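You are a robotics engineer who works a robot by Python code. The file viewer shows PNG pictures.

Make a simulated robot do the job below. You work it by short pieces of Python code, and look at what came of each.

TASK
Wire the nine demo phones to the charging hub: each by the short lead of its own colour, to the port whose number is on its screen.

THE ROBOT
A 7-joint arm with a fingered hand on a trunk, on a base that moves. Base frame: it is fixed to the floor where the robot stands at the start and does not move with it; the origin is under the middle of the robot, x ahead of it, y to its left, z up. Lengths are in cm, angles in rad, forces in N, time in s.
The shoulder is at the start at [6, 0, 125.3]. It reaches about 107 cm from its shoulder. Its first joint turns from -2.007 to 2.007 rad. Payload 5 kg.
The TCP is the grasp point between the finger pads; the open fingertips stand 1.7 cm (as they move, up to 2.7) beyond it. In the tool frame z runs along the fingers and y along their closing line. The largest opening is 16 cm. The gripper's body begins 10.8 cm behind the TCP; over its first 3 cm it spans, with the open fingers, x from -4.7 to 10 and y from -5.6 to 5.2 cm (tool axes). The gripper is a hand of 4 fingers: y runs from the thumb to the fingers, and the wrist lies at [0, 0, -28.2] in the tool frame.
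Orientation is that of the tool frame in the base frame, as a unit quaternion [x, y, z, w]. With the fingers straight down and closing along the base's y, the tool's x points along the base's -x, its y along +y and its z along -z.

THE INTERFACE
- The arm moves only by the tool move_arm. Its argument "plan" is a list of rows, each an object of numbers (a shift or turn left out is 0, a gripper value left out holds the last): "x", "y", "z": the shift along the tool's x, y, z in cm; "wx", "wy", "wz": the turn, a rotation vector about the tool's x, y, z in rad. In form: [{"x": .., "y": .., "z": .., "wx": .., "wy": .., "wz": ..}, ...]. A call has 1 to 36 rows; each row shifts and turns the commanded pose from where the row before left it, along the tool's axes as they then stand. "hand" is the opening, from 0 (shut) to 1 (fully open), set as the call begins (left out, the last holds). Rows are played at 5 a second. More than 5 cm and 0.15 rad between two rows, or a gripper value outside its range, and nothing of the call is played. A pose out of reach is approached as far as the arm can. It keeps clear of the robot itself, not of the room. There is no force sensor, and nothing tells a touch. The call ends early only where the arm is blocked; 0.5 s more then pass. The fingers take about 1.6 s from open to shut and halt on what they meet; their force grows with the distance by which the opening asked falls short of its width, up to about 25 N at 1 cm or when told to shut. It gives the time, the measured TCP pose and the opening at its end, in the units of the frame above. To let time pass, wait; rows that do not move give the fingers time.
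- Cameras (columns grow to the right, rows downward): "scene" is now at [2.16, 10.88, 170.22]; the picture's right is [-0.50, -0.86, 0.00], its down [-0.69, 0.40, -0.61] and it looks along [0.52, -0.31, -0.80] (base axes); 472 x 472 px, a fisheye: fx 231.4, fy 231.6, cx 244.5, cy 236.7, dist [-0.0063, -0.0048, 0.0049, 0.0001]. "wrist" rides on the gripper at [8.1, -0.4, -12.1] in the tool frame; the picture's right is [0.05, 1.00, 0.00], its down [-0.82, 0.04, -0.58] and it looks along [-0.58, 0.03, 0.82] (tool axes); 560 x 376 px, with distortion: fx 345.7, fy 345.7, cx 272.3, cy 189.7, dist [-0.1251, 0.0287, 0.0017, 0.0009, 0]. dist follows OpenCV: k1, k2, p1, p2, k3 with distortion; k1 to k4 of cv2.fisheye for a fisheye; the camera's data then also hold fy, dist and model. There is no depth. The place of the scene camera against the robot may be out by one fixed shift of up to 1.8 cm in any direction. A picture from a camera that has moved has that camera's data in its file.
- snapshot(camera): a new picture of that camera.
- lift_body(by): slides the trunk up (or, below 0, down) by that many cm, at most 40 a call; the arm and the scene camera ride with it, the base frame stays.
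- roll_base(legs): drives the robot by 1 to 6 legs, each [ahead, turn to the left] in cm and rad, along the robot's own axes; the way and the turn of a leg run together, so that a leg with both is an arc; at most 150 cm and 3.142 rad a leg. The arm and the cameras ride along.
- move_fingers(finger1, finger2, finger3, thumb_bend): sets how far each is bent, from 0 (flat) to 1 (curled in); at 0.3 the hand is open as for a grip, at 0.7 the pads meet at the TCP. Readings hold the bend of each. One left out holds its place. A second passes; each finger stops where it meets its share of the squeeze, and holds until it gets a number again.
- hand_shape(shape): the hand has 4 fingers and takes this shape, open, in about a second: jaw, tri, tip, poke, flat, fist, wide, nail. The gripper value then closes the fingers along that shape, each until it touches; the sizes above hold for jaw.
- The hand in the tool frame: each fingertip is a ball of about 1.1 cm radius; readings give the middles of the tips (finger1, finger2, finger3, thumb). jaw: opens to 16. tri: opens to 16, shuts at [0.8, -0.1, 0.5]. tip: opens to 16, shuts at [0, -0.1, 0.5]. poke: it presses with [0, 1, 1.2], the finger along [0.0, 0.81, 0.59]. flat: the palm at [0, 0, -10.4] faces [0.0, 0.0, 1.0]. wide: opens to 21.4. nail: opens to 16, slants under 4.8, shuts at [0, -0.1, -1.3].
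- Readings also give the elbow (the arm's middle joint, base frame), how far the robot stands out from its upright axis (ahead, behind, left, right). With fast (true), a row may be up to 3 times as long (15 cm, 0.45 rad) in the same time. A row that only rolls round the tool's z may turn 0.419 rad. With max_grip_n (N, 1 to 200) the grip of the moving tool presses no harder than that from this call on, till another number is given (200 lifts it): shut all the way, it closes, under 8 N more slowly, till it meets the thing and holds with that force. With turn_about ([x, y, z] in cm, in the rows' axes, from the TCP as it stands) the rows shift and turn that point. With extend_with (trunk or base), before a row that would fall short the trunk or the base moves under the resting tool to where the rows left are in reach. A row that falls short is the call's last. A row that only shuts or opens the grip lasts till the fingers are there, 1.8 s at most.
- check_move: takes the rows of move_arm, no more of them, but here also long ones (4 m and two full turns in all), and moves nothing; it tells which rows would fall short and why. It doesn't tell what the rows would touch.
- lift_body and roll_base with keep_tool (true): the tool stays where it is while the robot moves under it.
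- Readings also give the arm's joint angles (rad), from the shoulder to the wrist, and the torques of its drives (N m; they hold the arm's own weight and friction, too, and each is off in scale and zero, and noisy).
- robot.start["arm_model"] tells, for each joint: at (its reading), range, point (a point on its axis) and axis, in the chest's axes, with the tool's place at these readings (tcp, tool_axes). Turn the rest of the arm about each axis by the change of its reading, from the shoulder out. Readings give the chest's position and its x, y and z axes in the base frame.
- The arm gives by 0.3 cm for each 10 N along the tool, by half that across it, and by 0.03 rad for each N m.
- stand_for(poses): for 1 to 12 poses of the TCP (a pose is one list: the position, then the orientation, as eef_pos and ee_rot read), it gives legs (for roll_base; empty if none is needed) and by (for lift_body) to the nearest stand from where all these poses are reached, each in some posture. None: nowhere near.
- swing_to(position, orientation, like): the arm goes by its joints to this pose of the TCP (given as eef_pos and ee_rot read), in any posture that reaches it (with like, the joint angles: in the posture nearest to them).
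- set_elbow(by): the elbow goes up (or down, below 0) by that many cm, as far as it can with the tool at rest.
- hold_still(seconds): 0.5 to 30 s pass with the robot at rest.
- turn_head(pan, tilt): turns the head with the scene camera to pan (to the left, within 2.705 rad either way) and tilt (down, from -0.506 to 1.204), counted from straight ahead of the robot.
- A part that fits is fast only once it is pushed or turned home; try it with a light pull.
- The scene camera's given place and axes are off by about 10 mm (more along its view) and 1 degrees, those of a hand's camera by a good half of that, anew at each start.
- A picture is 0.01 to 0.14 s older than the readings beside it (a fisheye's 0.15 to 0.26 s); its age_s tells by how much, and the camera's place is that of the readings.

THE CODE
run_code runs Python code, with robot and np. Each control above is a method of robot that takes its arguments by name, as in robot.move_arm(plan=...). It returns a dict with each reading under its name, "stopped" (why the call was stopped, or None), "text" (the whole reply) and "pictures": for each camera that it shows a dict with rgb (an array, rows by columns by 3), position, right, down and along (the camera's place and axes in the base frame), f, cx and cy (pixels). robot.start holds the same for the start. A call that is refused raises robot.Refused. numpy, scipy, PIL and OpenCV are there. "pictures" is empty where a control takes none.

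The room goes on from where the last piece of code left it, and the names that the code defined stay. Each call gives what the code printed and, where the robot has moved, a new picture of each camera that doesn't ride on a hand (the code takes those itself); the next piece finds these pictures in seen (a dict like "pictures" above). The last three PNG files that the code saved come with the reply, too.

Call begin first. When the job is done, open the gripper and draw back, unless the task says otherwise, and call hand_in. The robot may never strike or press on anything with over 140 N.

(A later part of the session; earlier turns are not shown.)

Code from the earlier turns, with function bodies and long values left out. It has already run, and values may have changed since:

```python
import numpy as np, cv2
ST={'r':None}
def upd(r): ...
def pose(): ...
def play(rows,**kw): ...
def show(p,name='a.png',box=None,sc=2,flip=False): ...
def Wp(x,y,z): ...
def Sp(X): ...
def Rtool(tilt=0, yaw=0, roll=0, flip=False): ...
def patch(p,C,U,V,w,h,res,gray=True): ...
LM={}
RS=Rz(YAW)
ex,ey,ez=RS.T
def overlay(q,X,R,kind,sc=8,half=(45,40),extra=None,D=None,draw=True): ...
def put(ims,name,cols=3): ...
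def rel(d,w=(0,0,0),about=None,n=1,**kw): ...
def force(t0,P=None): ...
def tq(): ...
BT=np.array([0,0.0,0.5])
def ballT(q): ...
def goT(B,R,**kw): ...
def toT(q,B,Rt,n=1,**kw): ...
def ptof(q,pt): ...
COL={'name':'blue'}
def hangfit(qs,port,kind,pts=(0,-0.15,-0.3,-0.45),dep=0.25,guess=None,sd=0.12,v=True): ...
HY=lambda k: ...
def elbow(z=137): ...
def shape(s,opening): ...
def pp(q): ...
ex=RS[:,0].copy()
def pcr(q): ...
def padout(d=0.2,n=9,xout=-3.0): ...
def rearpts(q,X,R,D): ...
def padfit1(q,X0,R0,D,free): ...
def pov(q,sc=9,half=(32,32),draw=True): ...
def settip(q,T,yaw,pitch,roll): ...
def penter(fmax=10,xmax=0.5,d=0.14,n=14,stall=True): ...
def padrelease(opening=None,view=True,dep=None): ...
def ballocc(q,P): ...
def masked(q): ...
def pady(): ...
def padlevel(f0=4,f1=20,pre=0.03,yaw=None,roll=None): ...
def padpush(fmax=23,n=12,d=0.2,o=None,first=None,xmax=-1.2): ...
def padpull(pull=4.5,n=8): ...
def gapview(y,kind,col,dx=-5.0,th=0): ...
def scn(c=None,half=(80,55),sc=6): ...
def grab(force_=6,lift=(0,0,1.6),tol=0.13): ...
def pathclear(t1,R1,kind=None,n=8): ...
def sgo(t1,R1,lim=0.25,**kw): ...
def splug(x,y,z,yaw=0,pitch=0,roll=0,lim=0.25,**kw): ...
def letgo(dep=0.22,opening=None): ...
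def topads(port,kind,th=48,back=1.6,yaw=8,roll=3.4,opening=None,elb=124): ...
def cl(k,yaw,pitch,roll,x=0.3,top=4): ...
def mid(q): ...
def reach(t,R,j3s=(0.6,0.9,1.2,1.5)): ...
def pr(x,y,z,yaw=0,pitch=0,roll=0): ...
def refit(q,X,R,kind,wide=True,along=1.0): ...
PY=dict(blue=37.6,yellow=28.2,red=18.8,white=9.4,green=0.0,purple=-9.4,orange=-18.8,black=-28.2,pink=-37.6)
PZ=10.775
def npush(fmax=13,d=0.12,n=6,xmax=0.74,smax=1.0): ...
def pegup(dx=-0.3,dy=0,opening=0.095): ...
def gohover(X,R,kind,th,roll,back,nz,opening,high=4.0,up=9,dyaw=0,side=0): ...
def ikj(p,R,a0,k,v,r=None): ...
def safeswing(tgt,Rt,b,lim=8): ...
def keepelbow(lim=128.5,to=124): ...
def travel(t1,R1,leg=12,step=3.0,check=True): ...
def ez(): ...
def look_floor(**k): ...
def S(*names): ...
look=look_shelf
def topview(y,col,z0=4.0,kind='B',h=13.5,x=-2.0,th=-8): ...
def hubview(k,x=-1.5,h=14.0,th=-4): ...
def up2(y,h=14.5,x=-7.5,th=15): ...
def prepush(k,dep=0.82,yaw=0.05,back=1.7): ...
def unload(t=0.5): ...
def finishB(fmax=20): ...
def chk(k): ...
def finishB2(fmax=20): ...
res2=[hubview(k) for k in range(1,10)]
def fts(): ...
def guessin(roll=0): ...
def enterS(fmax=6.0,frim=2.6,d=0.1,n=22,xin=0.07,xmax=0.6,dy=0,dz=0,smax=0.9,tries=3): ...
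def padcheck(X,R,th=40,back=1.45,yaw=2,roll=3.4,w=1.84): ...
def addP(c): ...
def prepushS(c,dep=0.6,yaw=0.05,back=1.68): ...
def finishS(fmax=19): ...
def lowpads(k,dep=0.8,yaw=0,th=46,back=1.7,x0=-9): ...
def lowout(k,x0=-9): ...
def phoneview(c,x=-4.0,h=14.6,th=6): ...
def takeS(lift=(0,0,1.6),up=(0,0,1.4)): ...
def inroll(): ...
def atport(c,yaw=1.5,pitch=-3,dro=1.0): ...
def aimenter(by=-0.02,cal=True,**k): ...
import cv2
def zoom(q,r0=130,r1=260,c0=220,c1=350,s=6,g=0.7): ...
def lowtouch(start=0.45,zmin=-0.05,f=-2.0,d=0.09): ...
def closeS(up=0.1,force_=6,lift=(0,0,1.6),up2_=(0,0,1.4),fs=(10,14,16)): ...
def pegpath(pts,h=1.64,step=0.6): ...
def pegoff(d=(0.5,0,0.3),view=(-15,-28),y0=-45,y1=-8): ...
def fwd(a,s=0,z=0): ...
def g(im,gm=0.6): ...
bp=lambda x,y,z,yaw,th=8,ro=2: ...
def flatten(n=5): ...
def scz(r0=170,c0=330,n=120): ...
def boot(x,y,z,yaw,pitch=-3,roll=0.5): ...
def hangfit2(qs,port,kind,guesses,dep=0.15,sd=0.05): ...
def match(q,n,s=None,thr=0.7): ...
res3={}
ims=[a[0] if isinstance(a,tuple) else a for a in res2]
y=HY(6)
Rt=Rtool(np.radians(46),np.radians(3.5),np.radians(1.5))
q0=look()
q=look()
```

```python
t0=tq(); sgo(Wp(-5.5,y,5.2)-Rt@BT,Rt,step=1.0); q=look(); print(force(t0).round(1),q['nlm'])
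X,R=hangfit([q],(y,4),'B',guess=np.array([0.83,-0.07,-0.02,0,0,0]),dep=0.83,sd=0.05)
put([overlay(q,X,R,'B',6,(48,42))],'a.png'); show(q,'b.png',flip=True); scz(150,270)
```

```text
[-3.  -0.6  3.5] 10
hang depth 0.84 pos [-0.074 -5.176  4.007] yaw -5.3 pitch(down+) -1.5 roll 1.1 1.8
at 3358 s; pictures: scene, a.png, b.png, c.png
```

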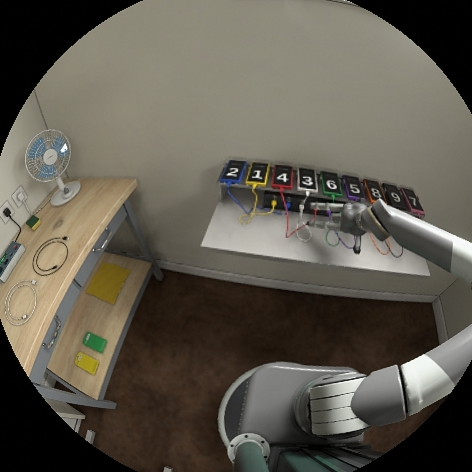

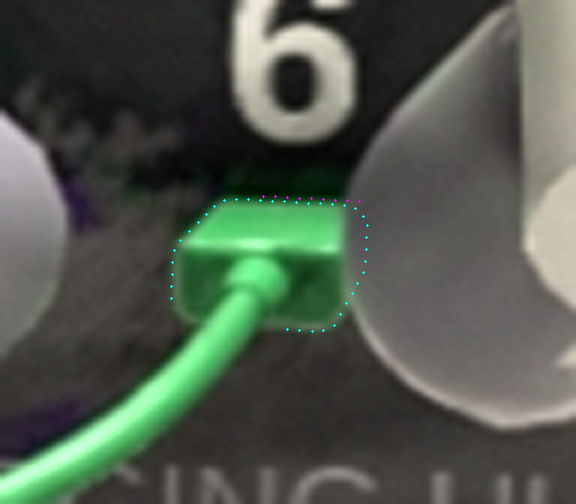

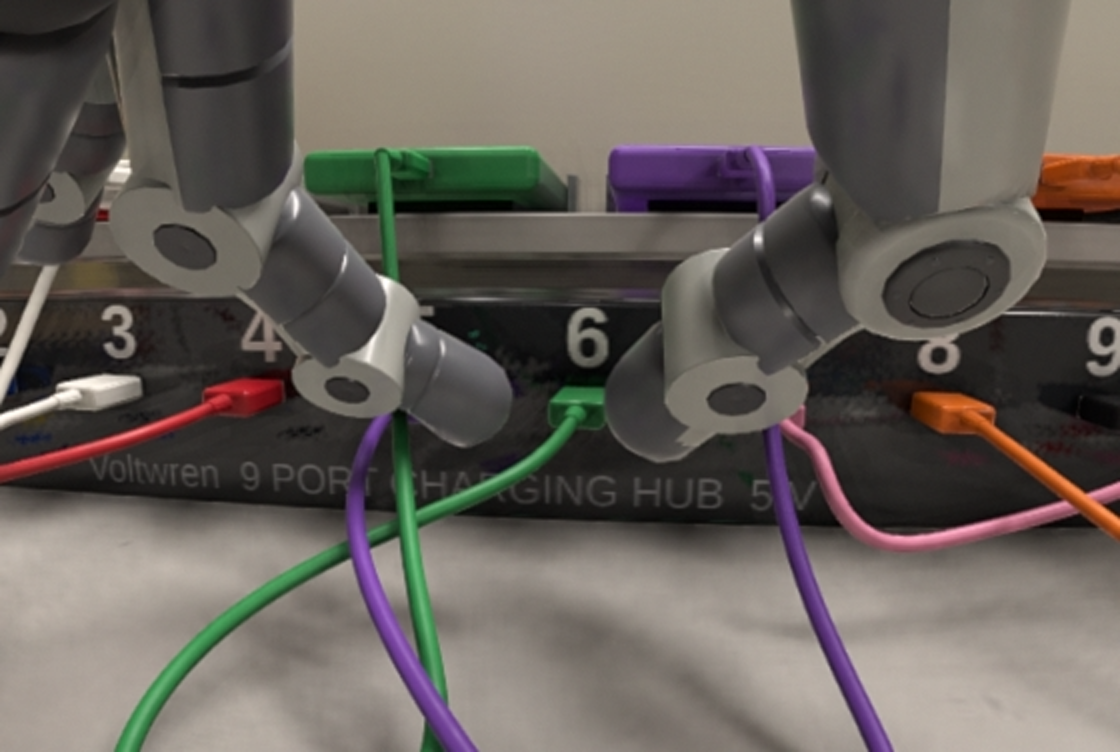

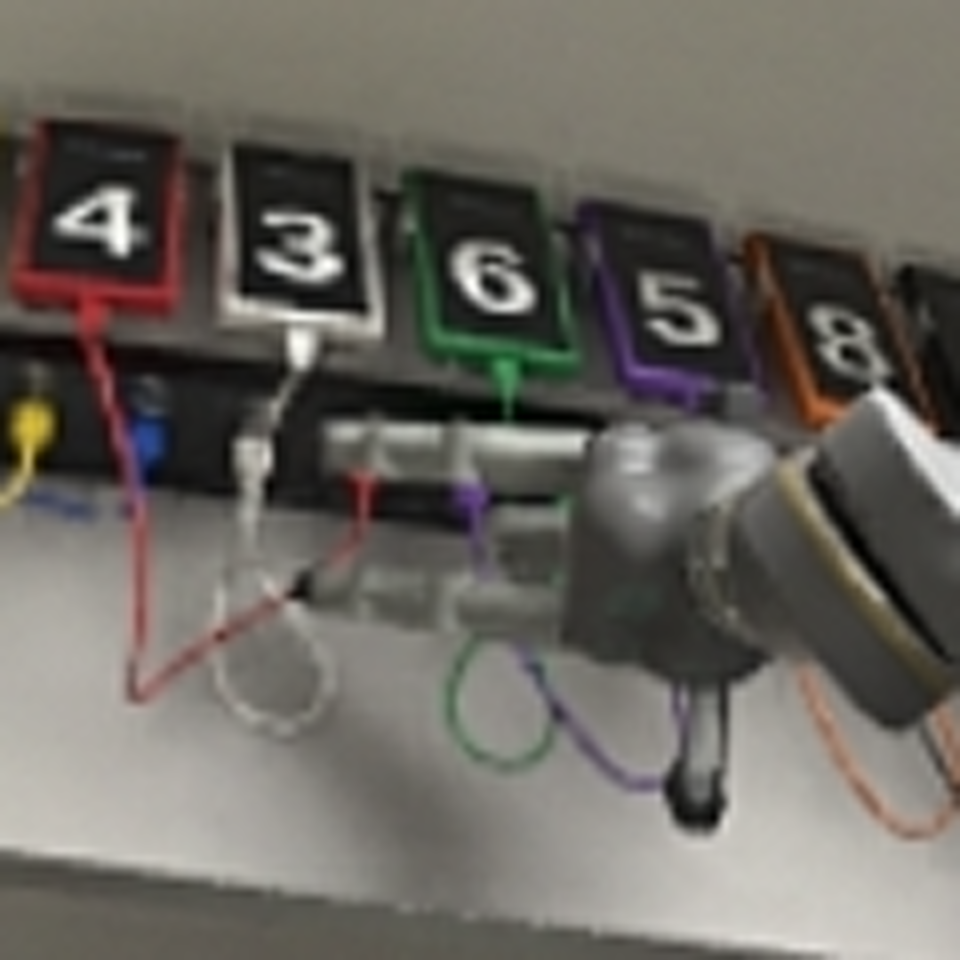

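```python
back=1.72; ST['G']=dict(kind='B',port=(y,4),back=back,th=46); ft=ST['r']['fingertips']; B=X-R[:,0]*back-Rt[:,1]*((ft[1][1]+ft[3][1])/2+0.12)
t0=tq(); toT(q,B+RS@np.array([-1.5,0,0.5]),Rt,n=3); q2=look(); print(force(t0).round(1)); t0=tq(); toT(q2,B,Rt,n=3); q=look(); d=(B-ballT(q)[0])@RS
if abs(d).max()>0.12: toT(q,B-RS@d*0.3,Rt); q=look(); d=(B-ballT(q)[0])@RS
print('pads at',Sp(ballT(q)[0]),'err',d.round(2),'lm',q['nlm'],'F',force(t0).round(1),ST['r']['fingertips'])
put([overlay(j,X,R,'B',6,(48,42)) for j in (q2,q)],'a.png'); show(q,'b.png',flip=True); scz(150,270)
```

```text
[-0.3 -0.1  0.1]
pads at [-1.865 -4.944  3.954] err [ 0.08 -0.06  0.01] lm 8 F [0.3 0.2 0.7] [[3.03, 12.56, -1.5], [0.0, 2.13, 0.59], [-3.0, 12.54, -1.5], [-0.02, -2.28, 0.36]]
at 3360 s; pictures: scene, a.png, b.png, c.png
```

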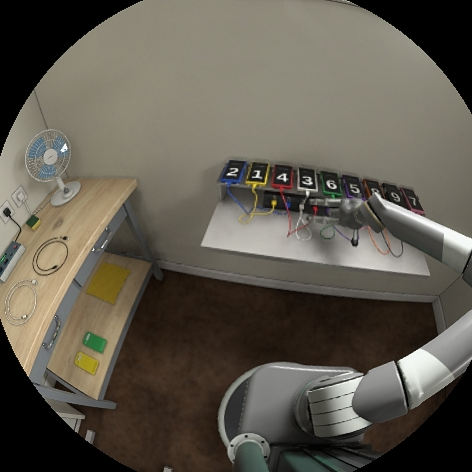

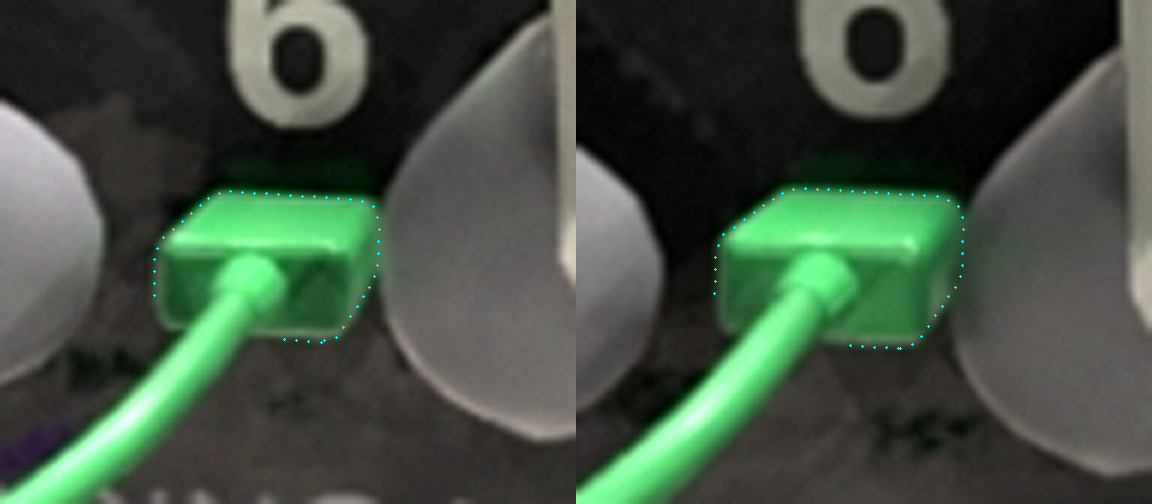

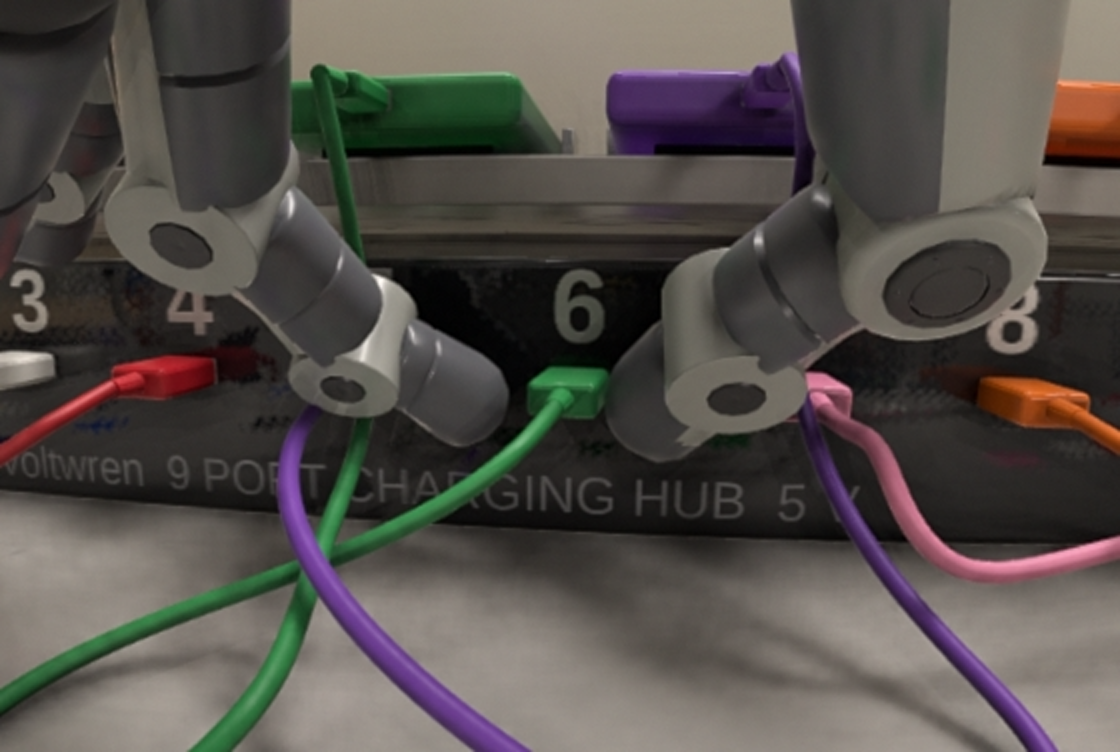

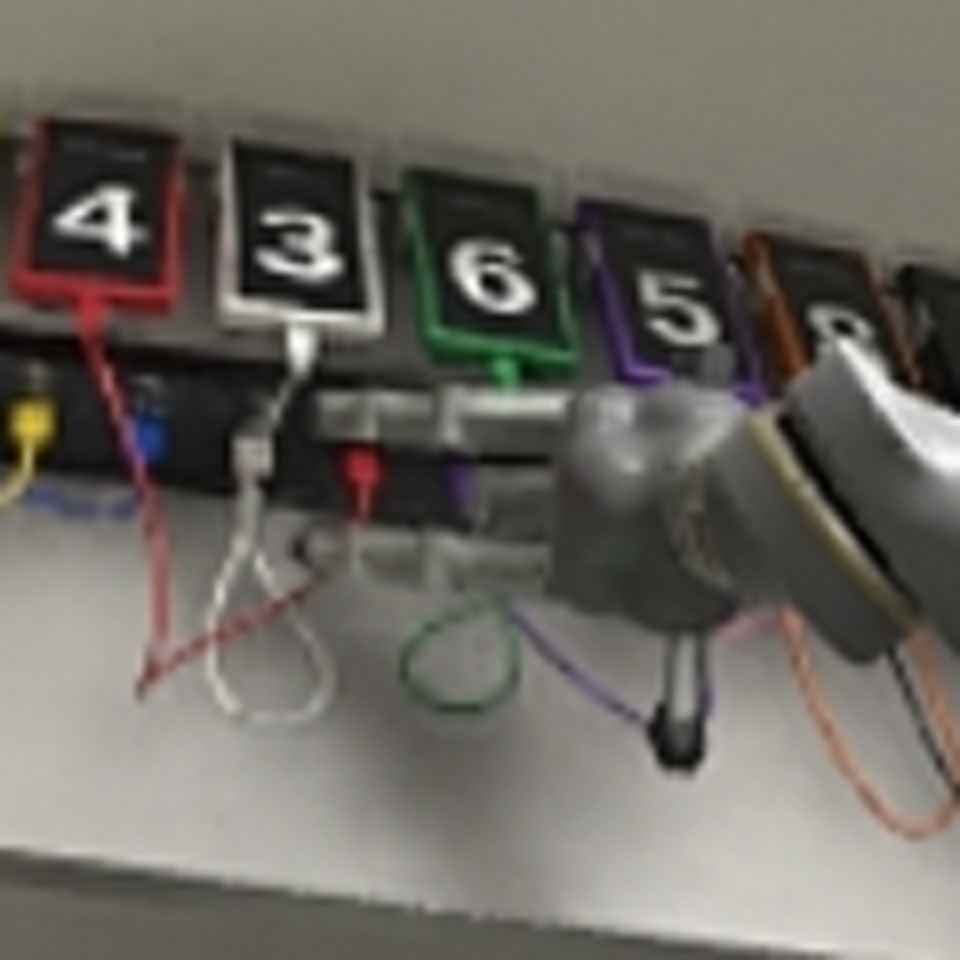

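```python
o=padlevel(); o=padpush(fmax=19,o=o,xmax=-1.42,d=0.22); put(o[-8:],'c.png',cols=4); unload(); show(look(),'a.png',flip=True)
play([{}],hand=0.135,max_grip_n=200); q=look(); X,R=hangfit([q],(y,4),'B',guess=np.array([0.9,0,0,0,0,0]),dep=0.88,sd=0.08); put([overlay(q,X,R,'B',6,(48,42))],'a.png'); show(q,'b.png',flip=True)
```

```text
shut [-1.788 -4.991  3.873] 1.21 level [-1.772 -5.104  4.008] 1.06 F [-1.2 -0.5  3.3] [0.01, 0.68, 0.05, 0.67] -0.01
 push lm 9 [-1.735 -5.128  4.051] F [ 2.5 -1.1  4.6] slip [0.7 0.2 1. ] f3 0.61
 push lm 9 [-1.662 -5.165  4.045] F [ 7.3 -1.9  3.9] slip [1.1 0.2 1. ] f3 0.55
 push lm 9 [-1.612 -5.202  4.027] F [12.5 -1.2  2.2] slip [ 0.7 -0.3  1. ] f3 0.48
 push lm 9 [-1.517 -5.257  4.002] F [15.7 -0.9  3.6] slip [ 0.5 -0.8  1. ] f3 0.4
 push lm 10 [-1.485 -5.292  3.988] F [20.5 -0.1  2.9] slip [ 1.  -0.8  1. ] f3 0.15
 unload [ 0.  -0.   1.2]
hang depth 0.90 pos [-0.012 -5.215  4.031] yaw -1.2 pitch(down+) 1.1 roll 1.1 2.22
at 3372 s; pictures: scene, c.png, a.png, b.png
```

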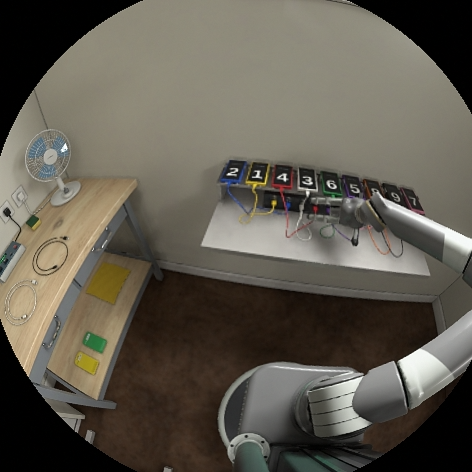

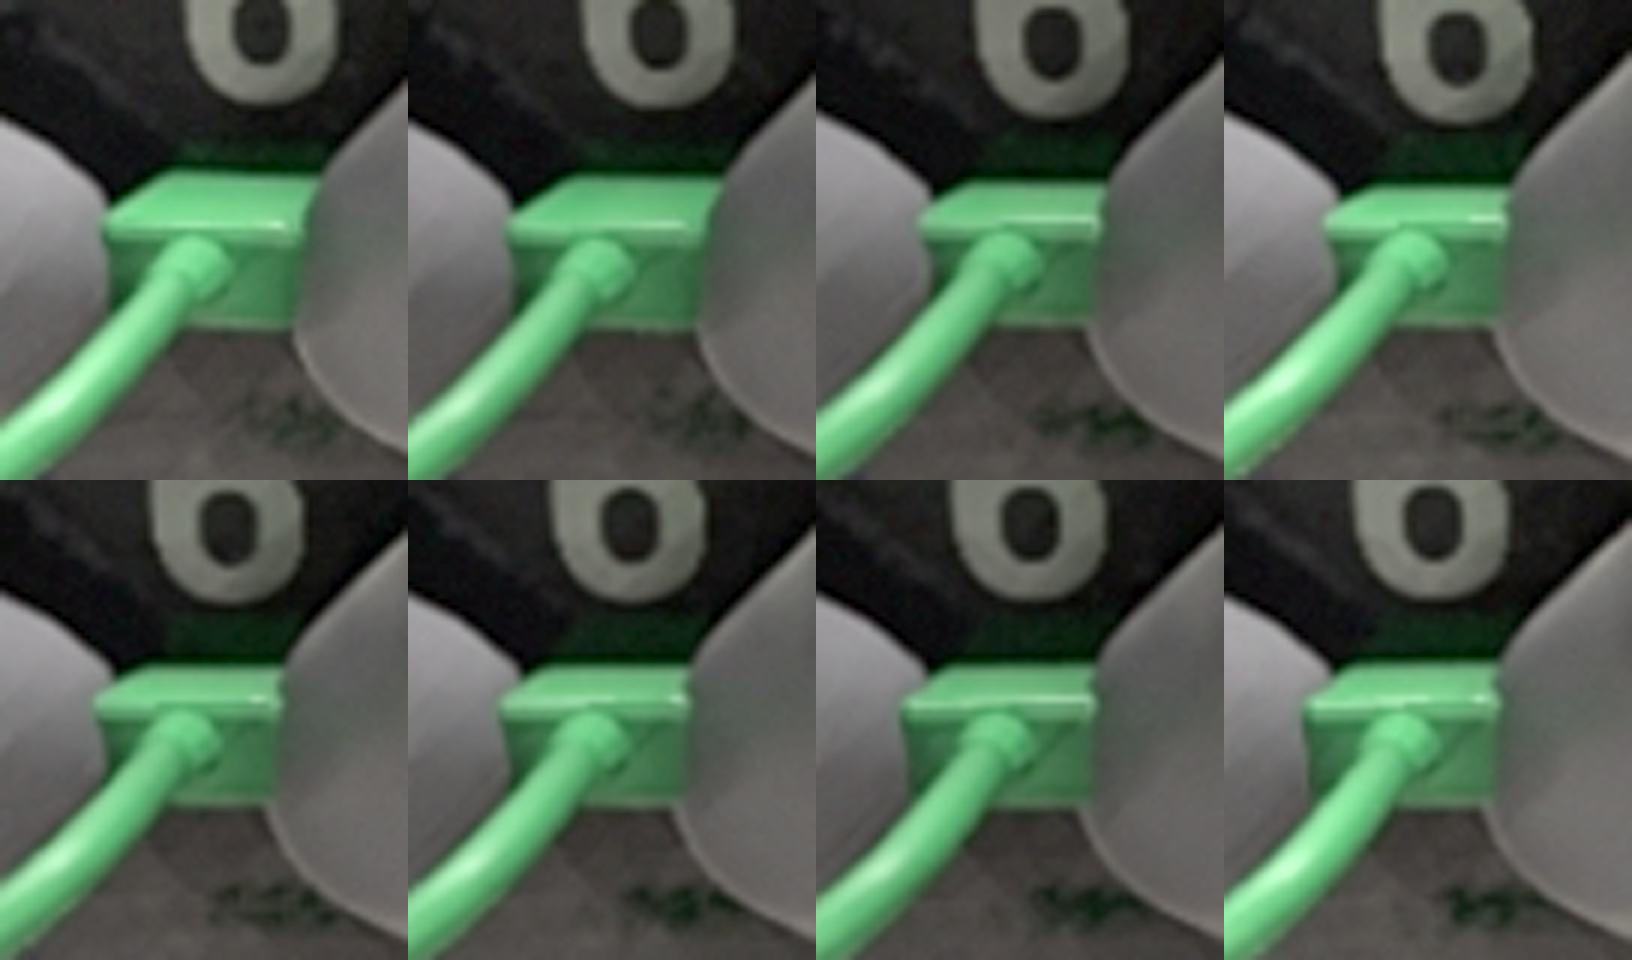

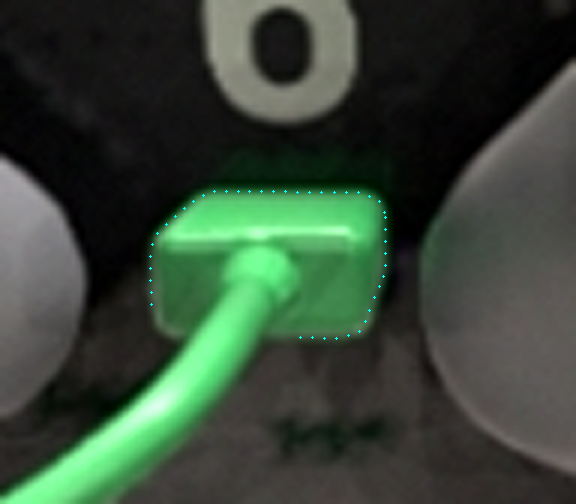

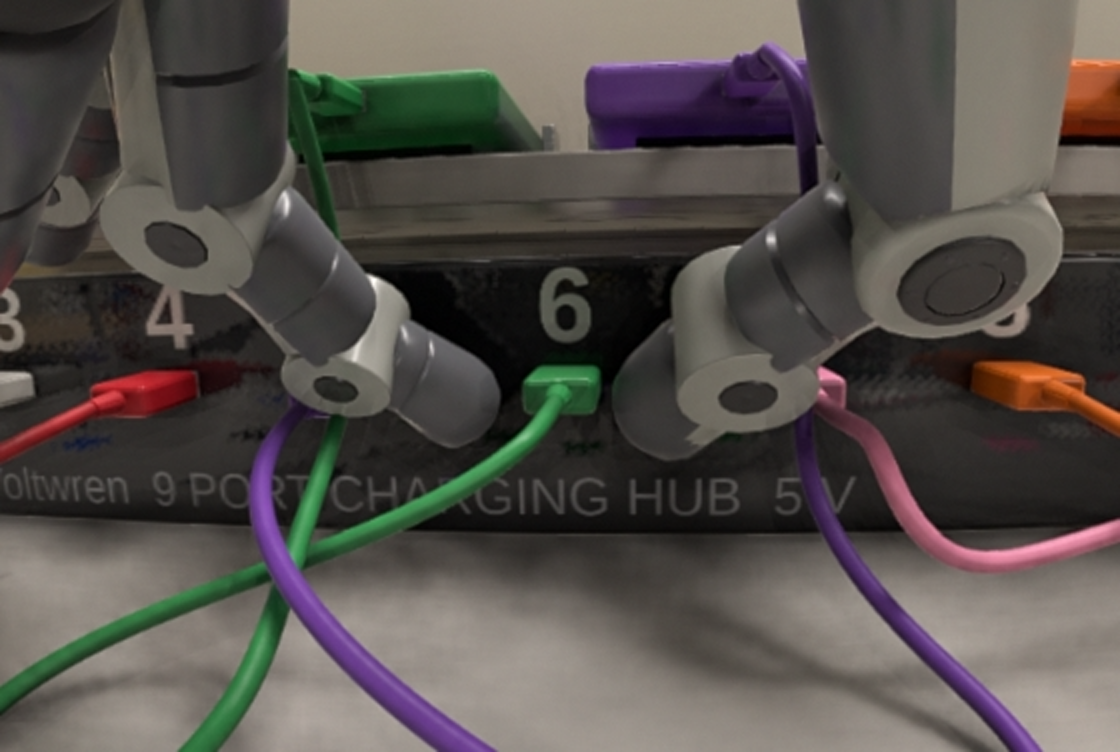

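```python
Rt=pose()[1]
goT(Wp(-3.3,y,4.6),Rt,step=0.8); goT(Wp(-5.5,y,5.3),Rt,step=1); goT(Wp(-8.5,y,6.8),Rt,step=1.2); q1=look()
goT(Wp(-11,y,9.5),Rt,step=1.5); q2=look(); show(q1,'a.png',flip=True); show(q2,'b.png',flip=True); scz(150,270)
```

```text
at 3377 s; pictures: scene, a.png, b.png, c.png
```

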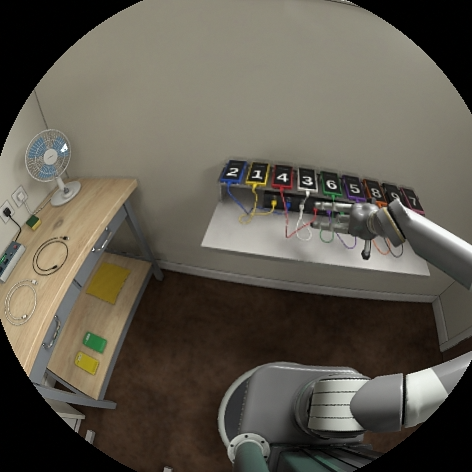

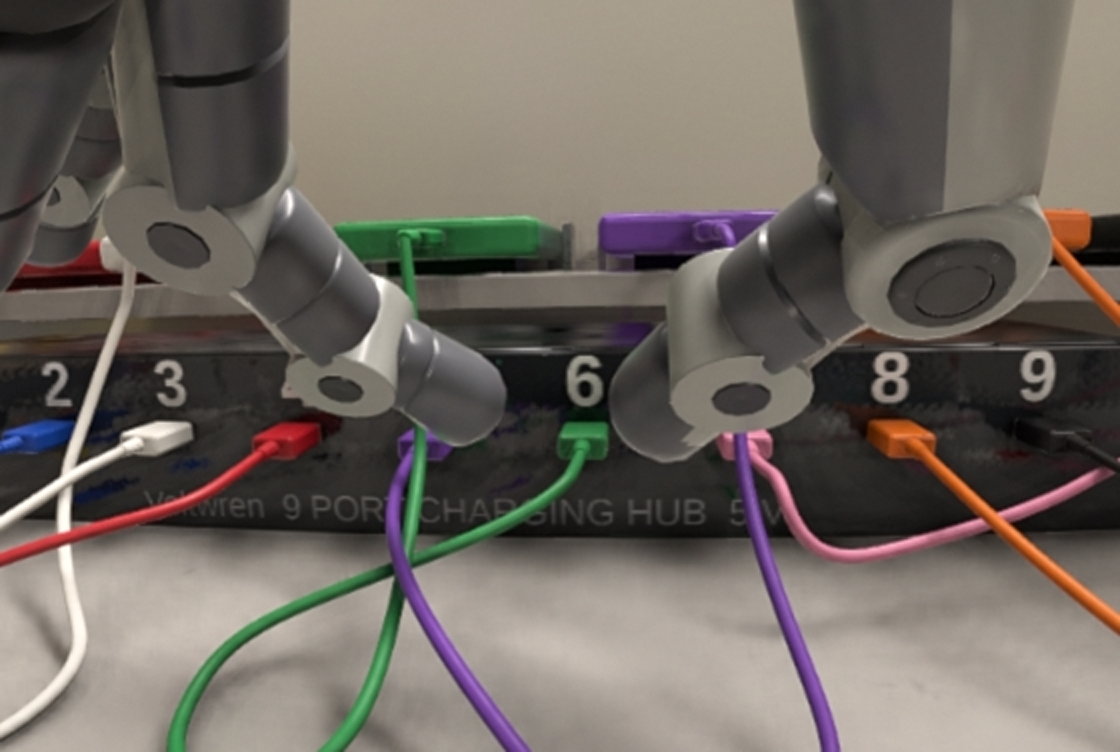

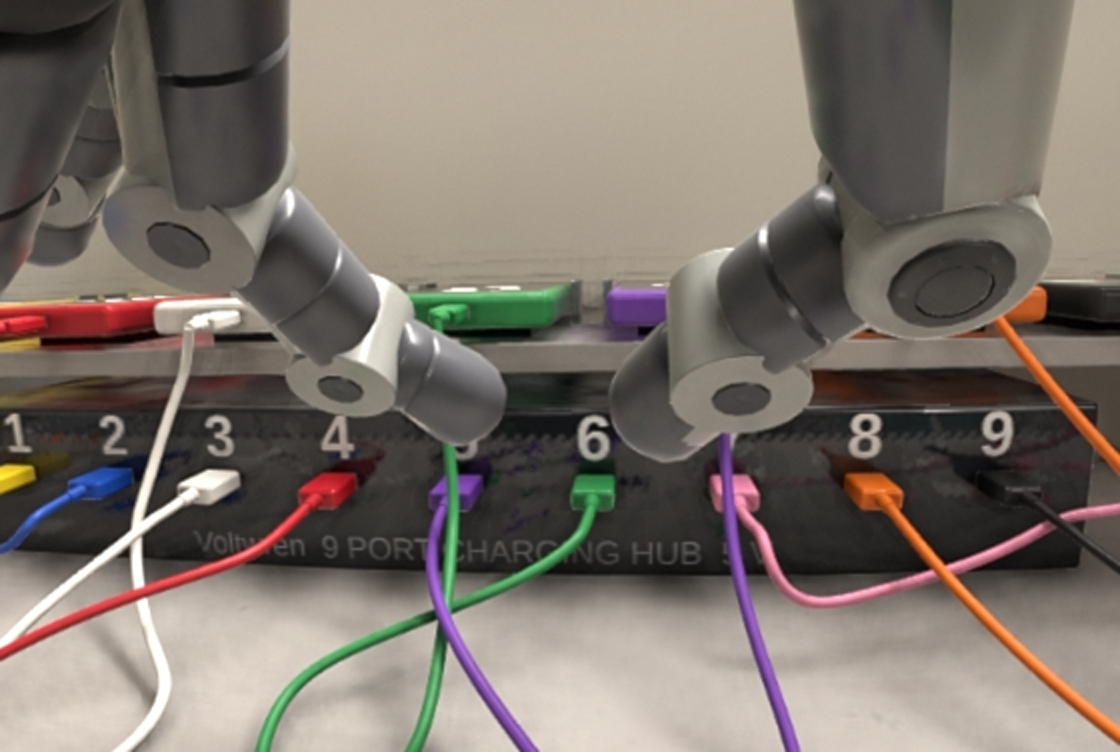

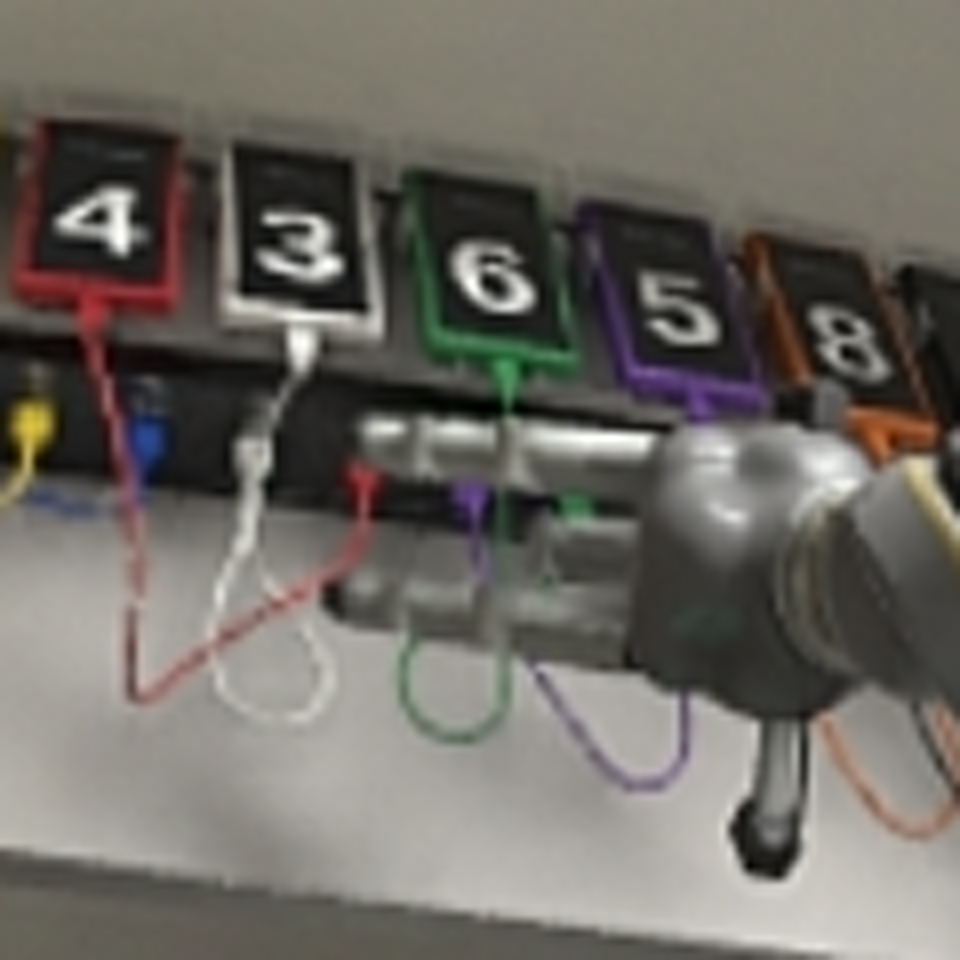

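```python
goT(Wp(-11,y,15.5),Rt,step=2); up2(-15,h=15.5); shape('tip',0.3); up2(-21,h=15.5)
res4={}
for k in range(9,0,-1): res4[k]=hubview(k)
put([res4[k][0] for k in range(1,10)],'a.png',cols=5)
up2(30,h=15.5)
order=['blue','yellow','red','white','green','purple','orange','black','pink']
resP={}
for c in order: resP[c]=phoneview(c)
put([resP[c][0] for c in order],'b.png',cols=5)
```

```text
hang depth 1.01 pos [  0.096 -20.803   3.999] yaw -0.4 pitch(down+) -18.1 roll -1.0 4.26
hang depth 0.91 pos [  0.004 -15.59    4.007] yaw -0.4 pitch(down+) 3.2 roll -0.9 4.33
hang depth 0.95 pos [  0.036 -10.39    4.004] yaw -0.1 pitch(down+) 1.4 roll -0.4 3.88
hang depth 0.94 pos [ 0.033 -5.209  4.003] yaw 0.4 pitch(down+) 2.7 roll -0.2 4.03
hang depth 0.90 pos [-0.01   0.005  4.014] yaw -0.3 pitch(down+) 7.3 roll -0.3 3.26
hang depth 0.90 pos [-0.013  5.208  4.017] yaw 0.1 pitch(down+) 8.4 roll -0.5 4.59
hang depth 0.89 pos [-0.02  10.406  4.008] yaw -0.0 pitch(down+) 3.7 roll 0.4 7.49
hang depth 0.88 pos [-0.028 15.596  4.025] yaw 0.7 pitch(down+) 11.0 roll -0.0 5.32
hang depth 0.94 pos [ 0.028 20.803  4.004] yaw -0.0 pitch(down+) 2.9 roll 0.4 4.86
hang depth 0.69 pos [-0.033 37.611 10.778] yaw 0.7 pitch(down+) 1.9 roll 1.5 3.43
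hang depth 0.72 pos [-0.001 28.22  10.788] yaw -4.1 pitch(down+) 6.3 roll -0.4 2.91
hang depth 0.71 pos [-0.009 18.794 10.773] yaw 0.3 pitch(down+) -1.3 roll -0.0 2.14
hang depth 0.75 pos [ 0.028  9.401 10.772] yaw -0.7 pitch(down+) -4.1 roll -0.8 8.36
hang depth 0.77 pos [ 0.047  0.024 10.773] yaw -0.4 pitch(down+) -3.4 roll 0.0 2.33
hang depth 0.74 pos [ 0.017 -9.388 10.774] yaw -0.0 pitch(down+) -1.3 roll -0.3 2.13
hang depth 0.72 pos [ -0.003 -18.766  10.779] yaw -0.4 pitch(down+) 1.2 roll -0.1 1.74
hang depth 0.84 pos [  0.118 -28.171  10.776] yaw -0.1 pitch(down+) -1.3 roll 0.4 4.18
hang depth 0.65 pos [ -0.069 -37.58   10.784] yaw -1.4 pitch(down+) 2.4 roll -0.7 1.76
at 3402 s; pictures: scene, a.png, b.png
```

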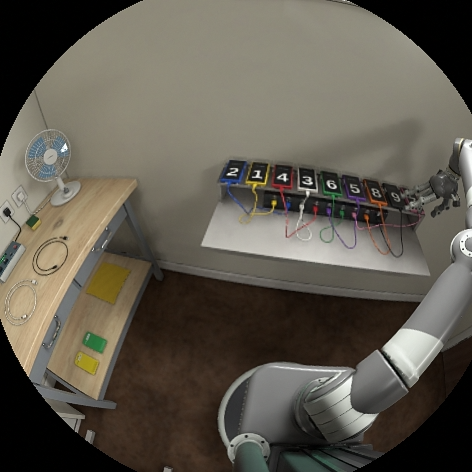

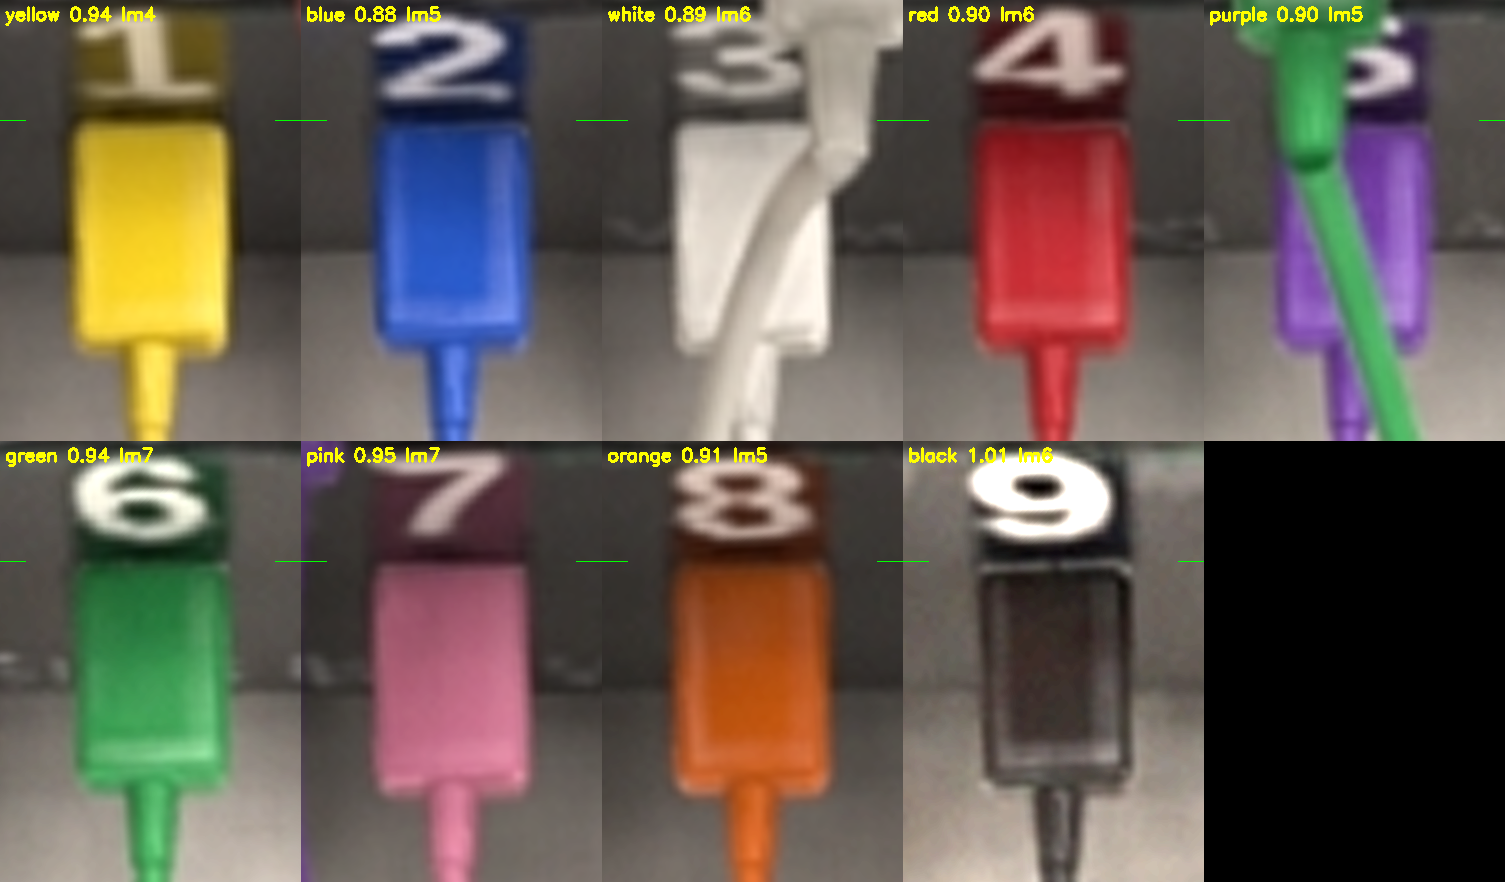

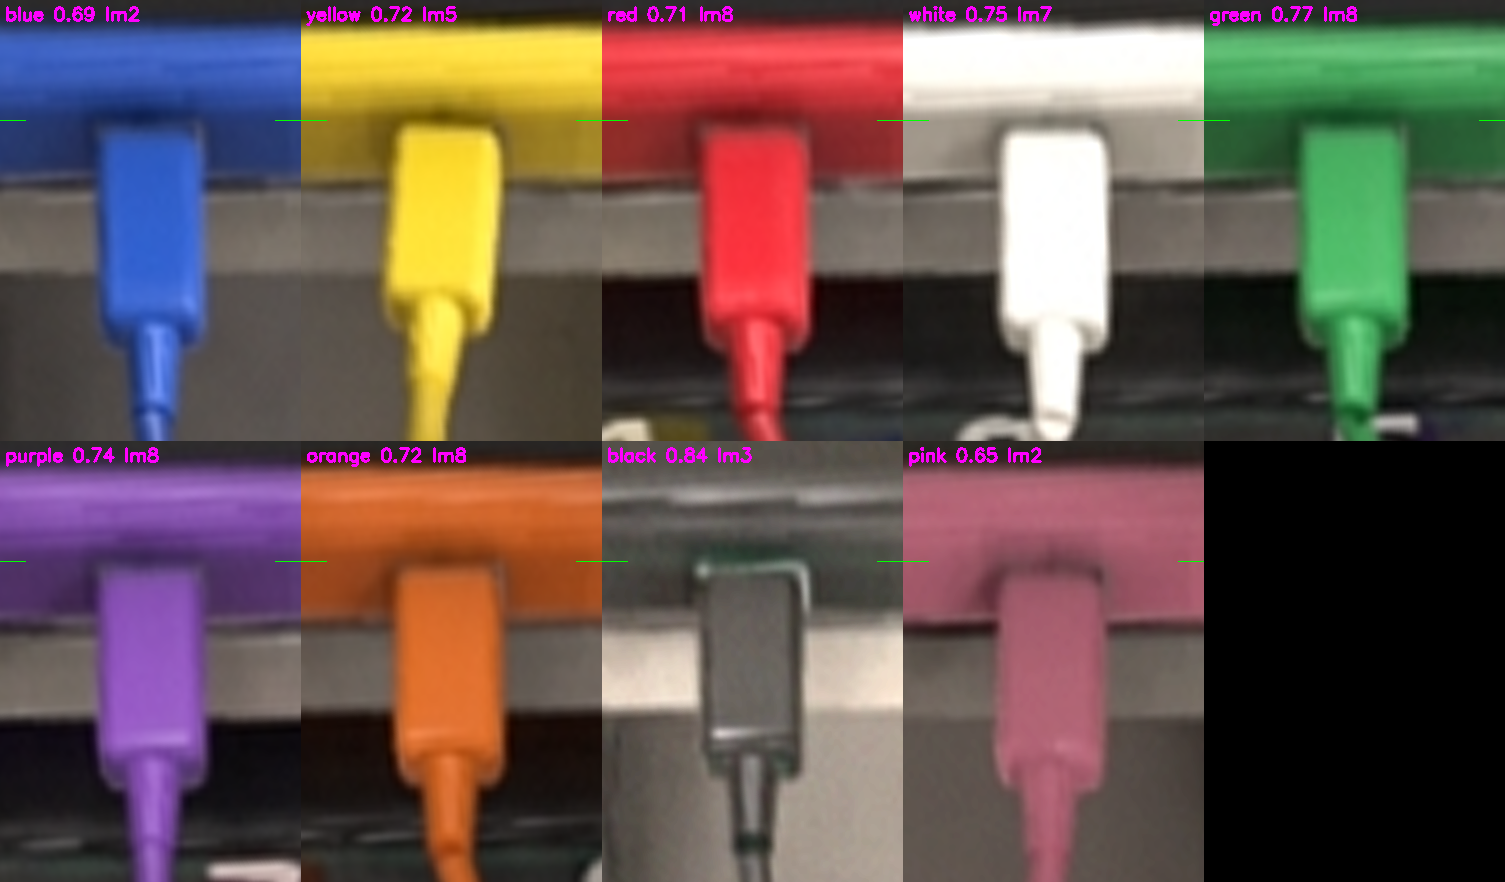

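```python
upd(robot.hold_still(seconds=30))
def topview(c,x=0.5,h=15.2,th=-8):
    Rt=Rtool(np.radians(th),0,0); B=Wp(x,PY[c]-0.6,h); travel(B-Rt@BT,Rt); q=look(); COL['name']=c
    X,R=hangfit([q],(PY[c],PZ),'S',guess=np.array([0.70,0,0,0,0,0.]),dep=0.70,sd=0.3)
    C=Wp(-1.0,PY[c],PZ+0.31); im=patch(q,C,-ey,-ex,3.0,4.4,0.007,False)[0]; im=np.clip(im*1.0*max(1,min(3,170/np.percentile(im.max(2),80))),0,255).astype(np.uint8).copy()
    r=int(1.2/0.007); cv2.line(im,(0,r),(35,r),(0,255,0),1); cv2.line(im,(395,r),(430,r),(0,255,0),1); cv2.putText(im,'%s %.2f lm%d'%(c,ST['hang'][0],q['nlm']),(5,20),0,0.6,(255,0,255),2); return im,q
a0=phoneview('pink')
print(robot.check_move(plan=[{'x':-4.5}])['text'][:200])
tv={}
for c in ('pink','orange','red','yellow','blue'):
    tv[c]=topview(c); print(c,ST['r']['joint angles'])
put([tv[c][0] for c in tv],'a.png',cols=5); put([resP['pink'][0],a0[0]],'b.png')
```

```text
hang depth 0.67 pos [ -0.048 -37.586  10.78 ] yaw -1.2 pitch(down+) 1.4 roll -0.4 1.78
would fall short: row 1 (row 1: the arm is stretched; short by 2.3 cm and 0.0 rad; the last pose is in reach with the trunk moved by 10.0 cm; with extend_with the robot looks for a place from which th
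goto err [-3.84  0.42 -0.34] 0.206
Traceback (most recent call last):
  File "code557", line 11, in <module>
    tv[c]=topview(c); print(c,ST['r']['joint angles'])
          ~~~~~~~^^^
  File "code557", line 3, in topview
    Rt=Rtool(np.radians(th),0,0); B=Wp(x,PY[c]-0.6,h); travel(B-Rt@BT,Rt); q=look(); COL['name']=c
                                                       ~~~~~~^^^^^^^^^^^^
  File "code338", line 8, in travel
    if np.linalg.norm(pose()[0]-(p+(t1-p)*i/n))>1.5: raise RuntimeError('fell short %s'%ST['r']['joint angles'])
                                                     ^^^^^^^^^^^^^^^^^^^^^^^^^^^^^^^^^^^^^^^^^^^^^^^^^^^^^^^^^^^
RuntimeError: fell short [0.733, 1.086, 0.946, 0.326, -1.614, 2.244, -2.815]
at 3433 s; pictures: scene
```

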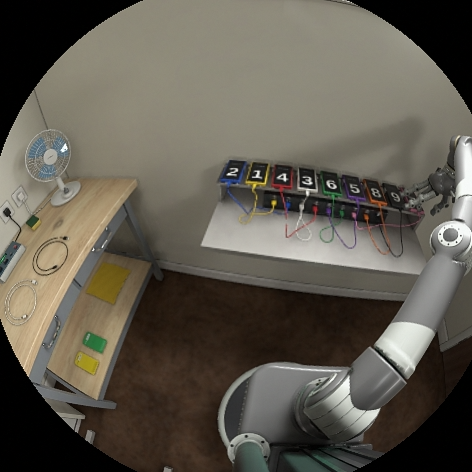

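```python
q=look(verbose=True); print(ptof(q,BT)); show(q,'b.png',flip=True)
p0=Sp(pose()[0]); rel((-2,0,0.7),n=2); print(Sp(pose()[0])-p0,ST['r']['joint angles'])
goT(Wp(-7.5,-36,16),Rtool(np.radians(12),0,0)); print(Sp(pose()[0]),ST['r']['joint angles'])
put([resP['pink'][0],a0[0],resP['orange'][0]],'a.png')
```

```text
loc 2194 2 D8:0.1 N8:0.0 d [-0.116  0.064 -0.067] sd [0.032 0.019 0.029]
[ -3.324 -38.174  14.812]
[-1.888  0.203  0.58 ] [0.869, 1.004, 1.025, 0.578, -1.546, 2.136, -2.665]
[ -7.719 -36.153  16.651] [1.216, 0.918, 1.332, 1.073, -1.415, 1.794, -2.288]
at 3435 s; pictures: scene, b.png, a.png
```

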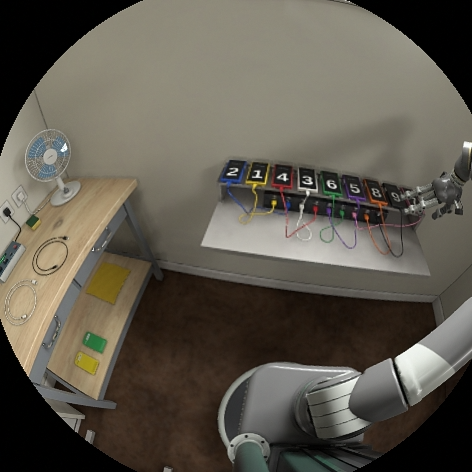

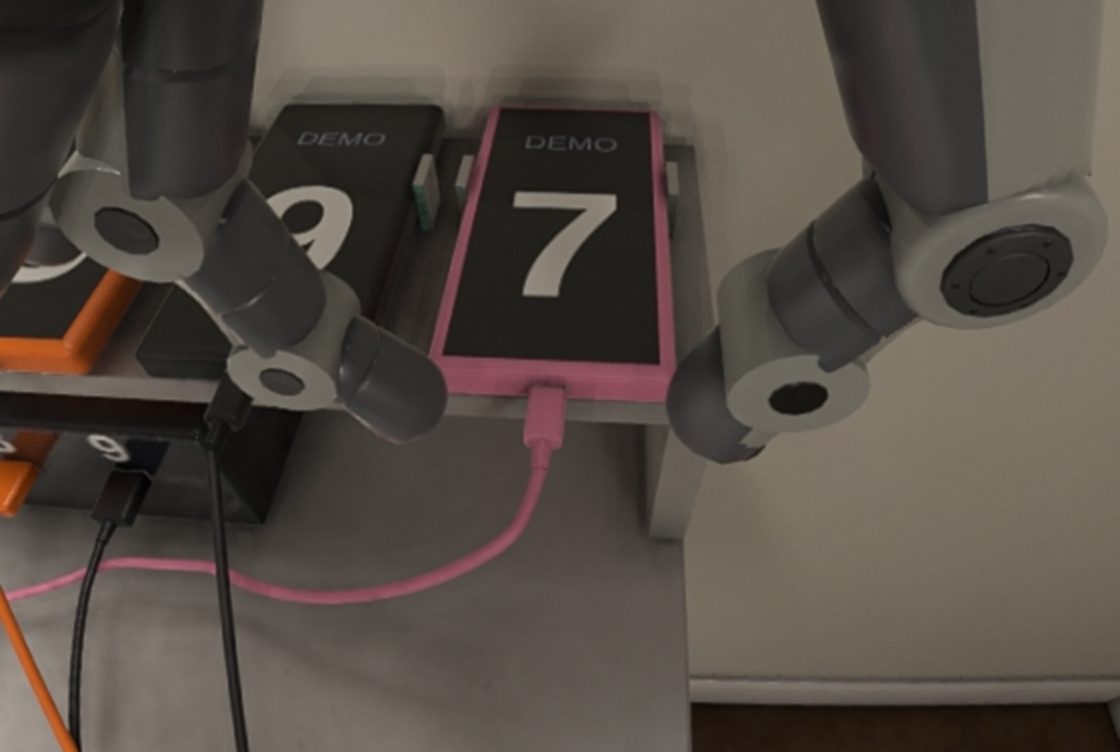

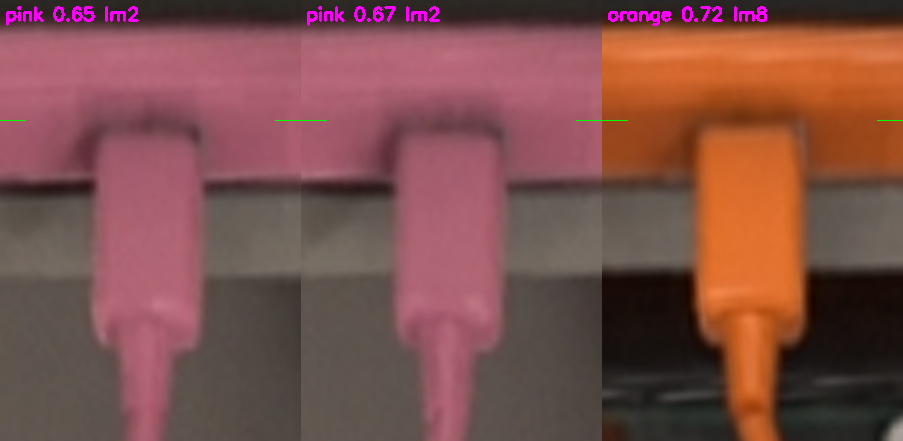

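```python
up2(10,h=16); up2(18,h=15.5,x=-4,th=4)
tv={}
for c in ('red','yellow'):
    tv[c]=topview(c,x=-0.5,th=-6); print(c,ST['r']['joint angles'])
put([tv[c][0] for c in tv],'a.png',cols=5); show(tv['yellow'][1],'b.png',flip=True)
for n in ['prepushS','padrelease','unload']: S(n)
```

```text
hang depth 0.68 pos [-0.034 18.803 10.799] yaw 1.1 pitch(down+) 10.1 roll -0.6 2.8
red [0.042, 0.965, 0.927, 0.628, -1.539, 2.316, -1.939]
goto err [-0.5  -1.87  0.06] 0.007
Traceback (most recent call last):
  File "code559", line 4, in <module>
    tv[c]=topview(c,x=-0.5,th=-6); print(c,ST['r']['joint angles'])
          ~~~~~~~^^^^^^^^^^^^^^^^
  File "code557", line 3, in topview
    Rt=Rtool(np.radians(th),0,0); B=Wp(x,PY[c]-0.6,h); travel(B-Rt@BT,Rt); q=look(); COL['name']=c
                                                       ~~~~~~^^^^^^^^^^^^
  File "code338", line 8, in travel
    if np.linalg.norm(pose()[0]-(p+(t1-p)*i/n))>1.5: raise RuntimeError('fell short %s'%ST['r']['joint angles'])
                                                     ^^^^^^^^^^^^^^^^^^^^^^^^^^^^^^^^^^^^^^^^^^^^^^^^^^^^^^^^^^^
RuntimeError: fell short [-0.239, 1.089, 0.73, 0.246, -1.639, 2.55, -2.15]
at 3443 s; pictures: scene
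```

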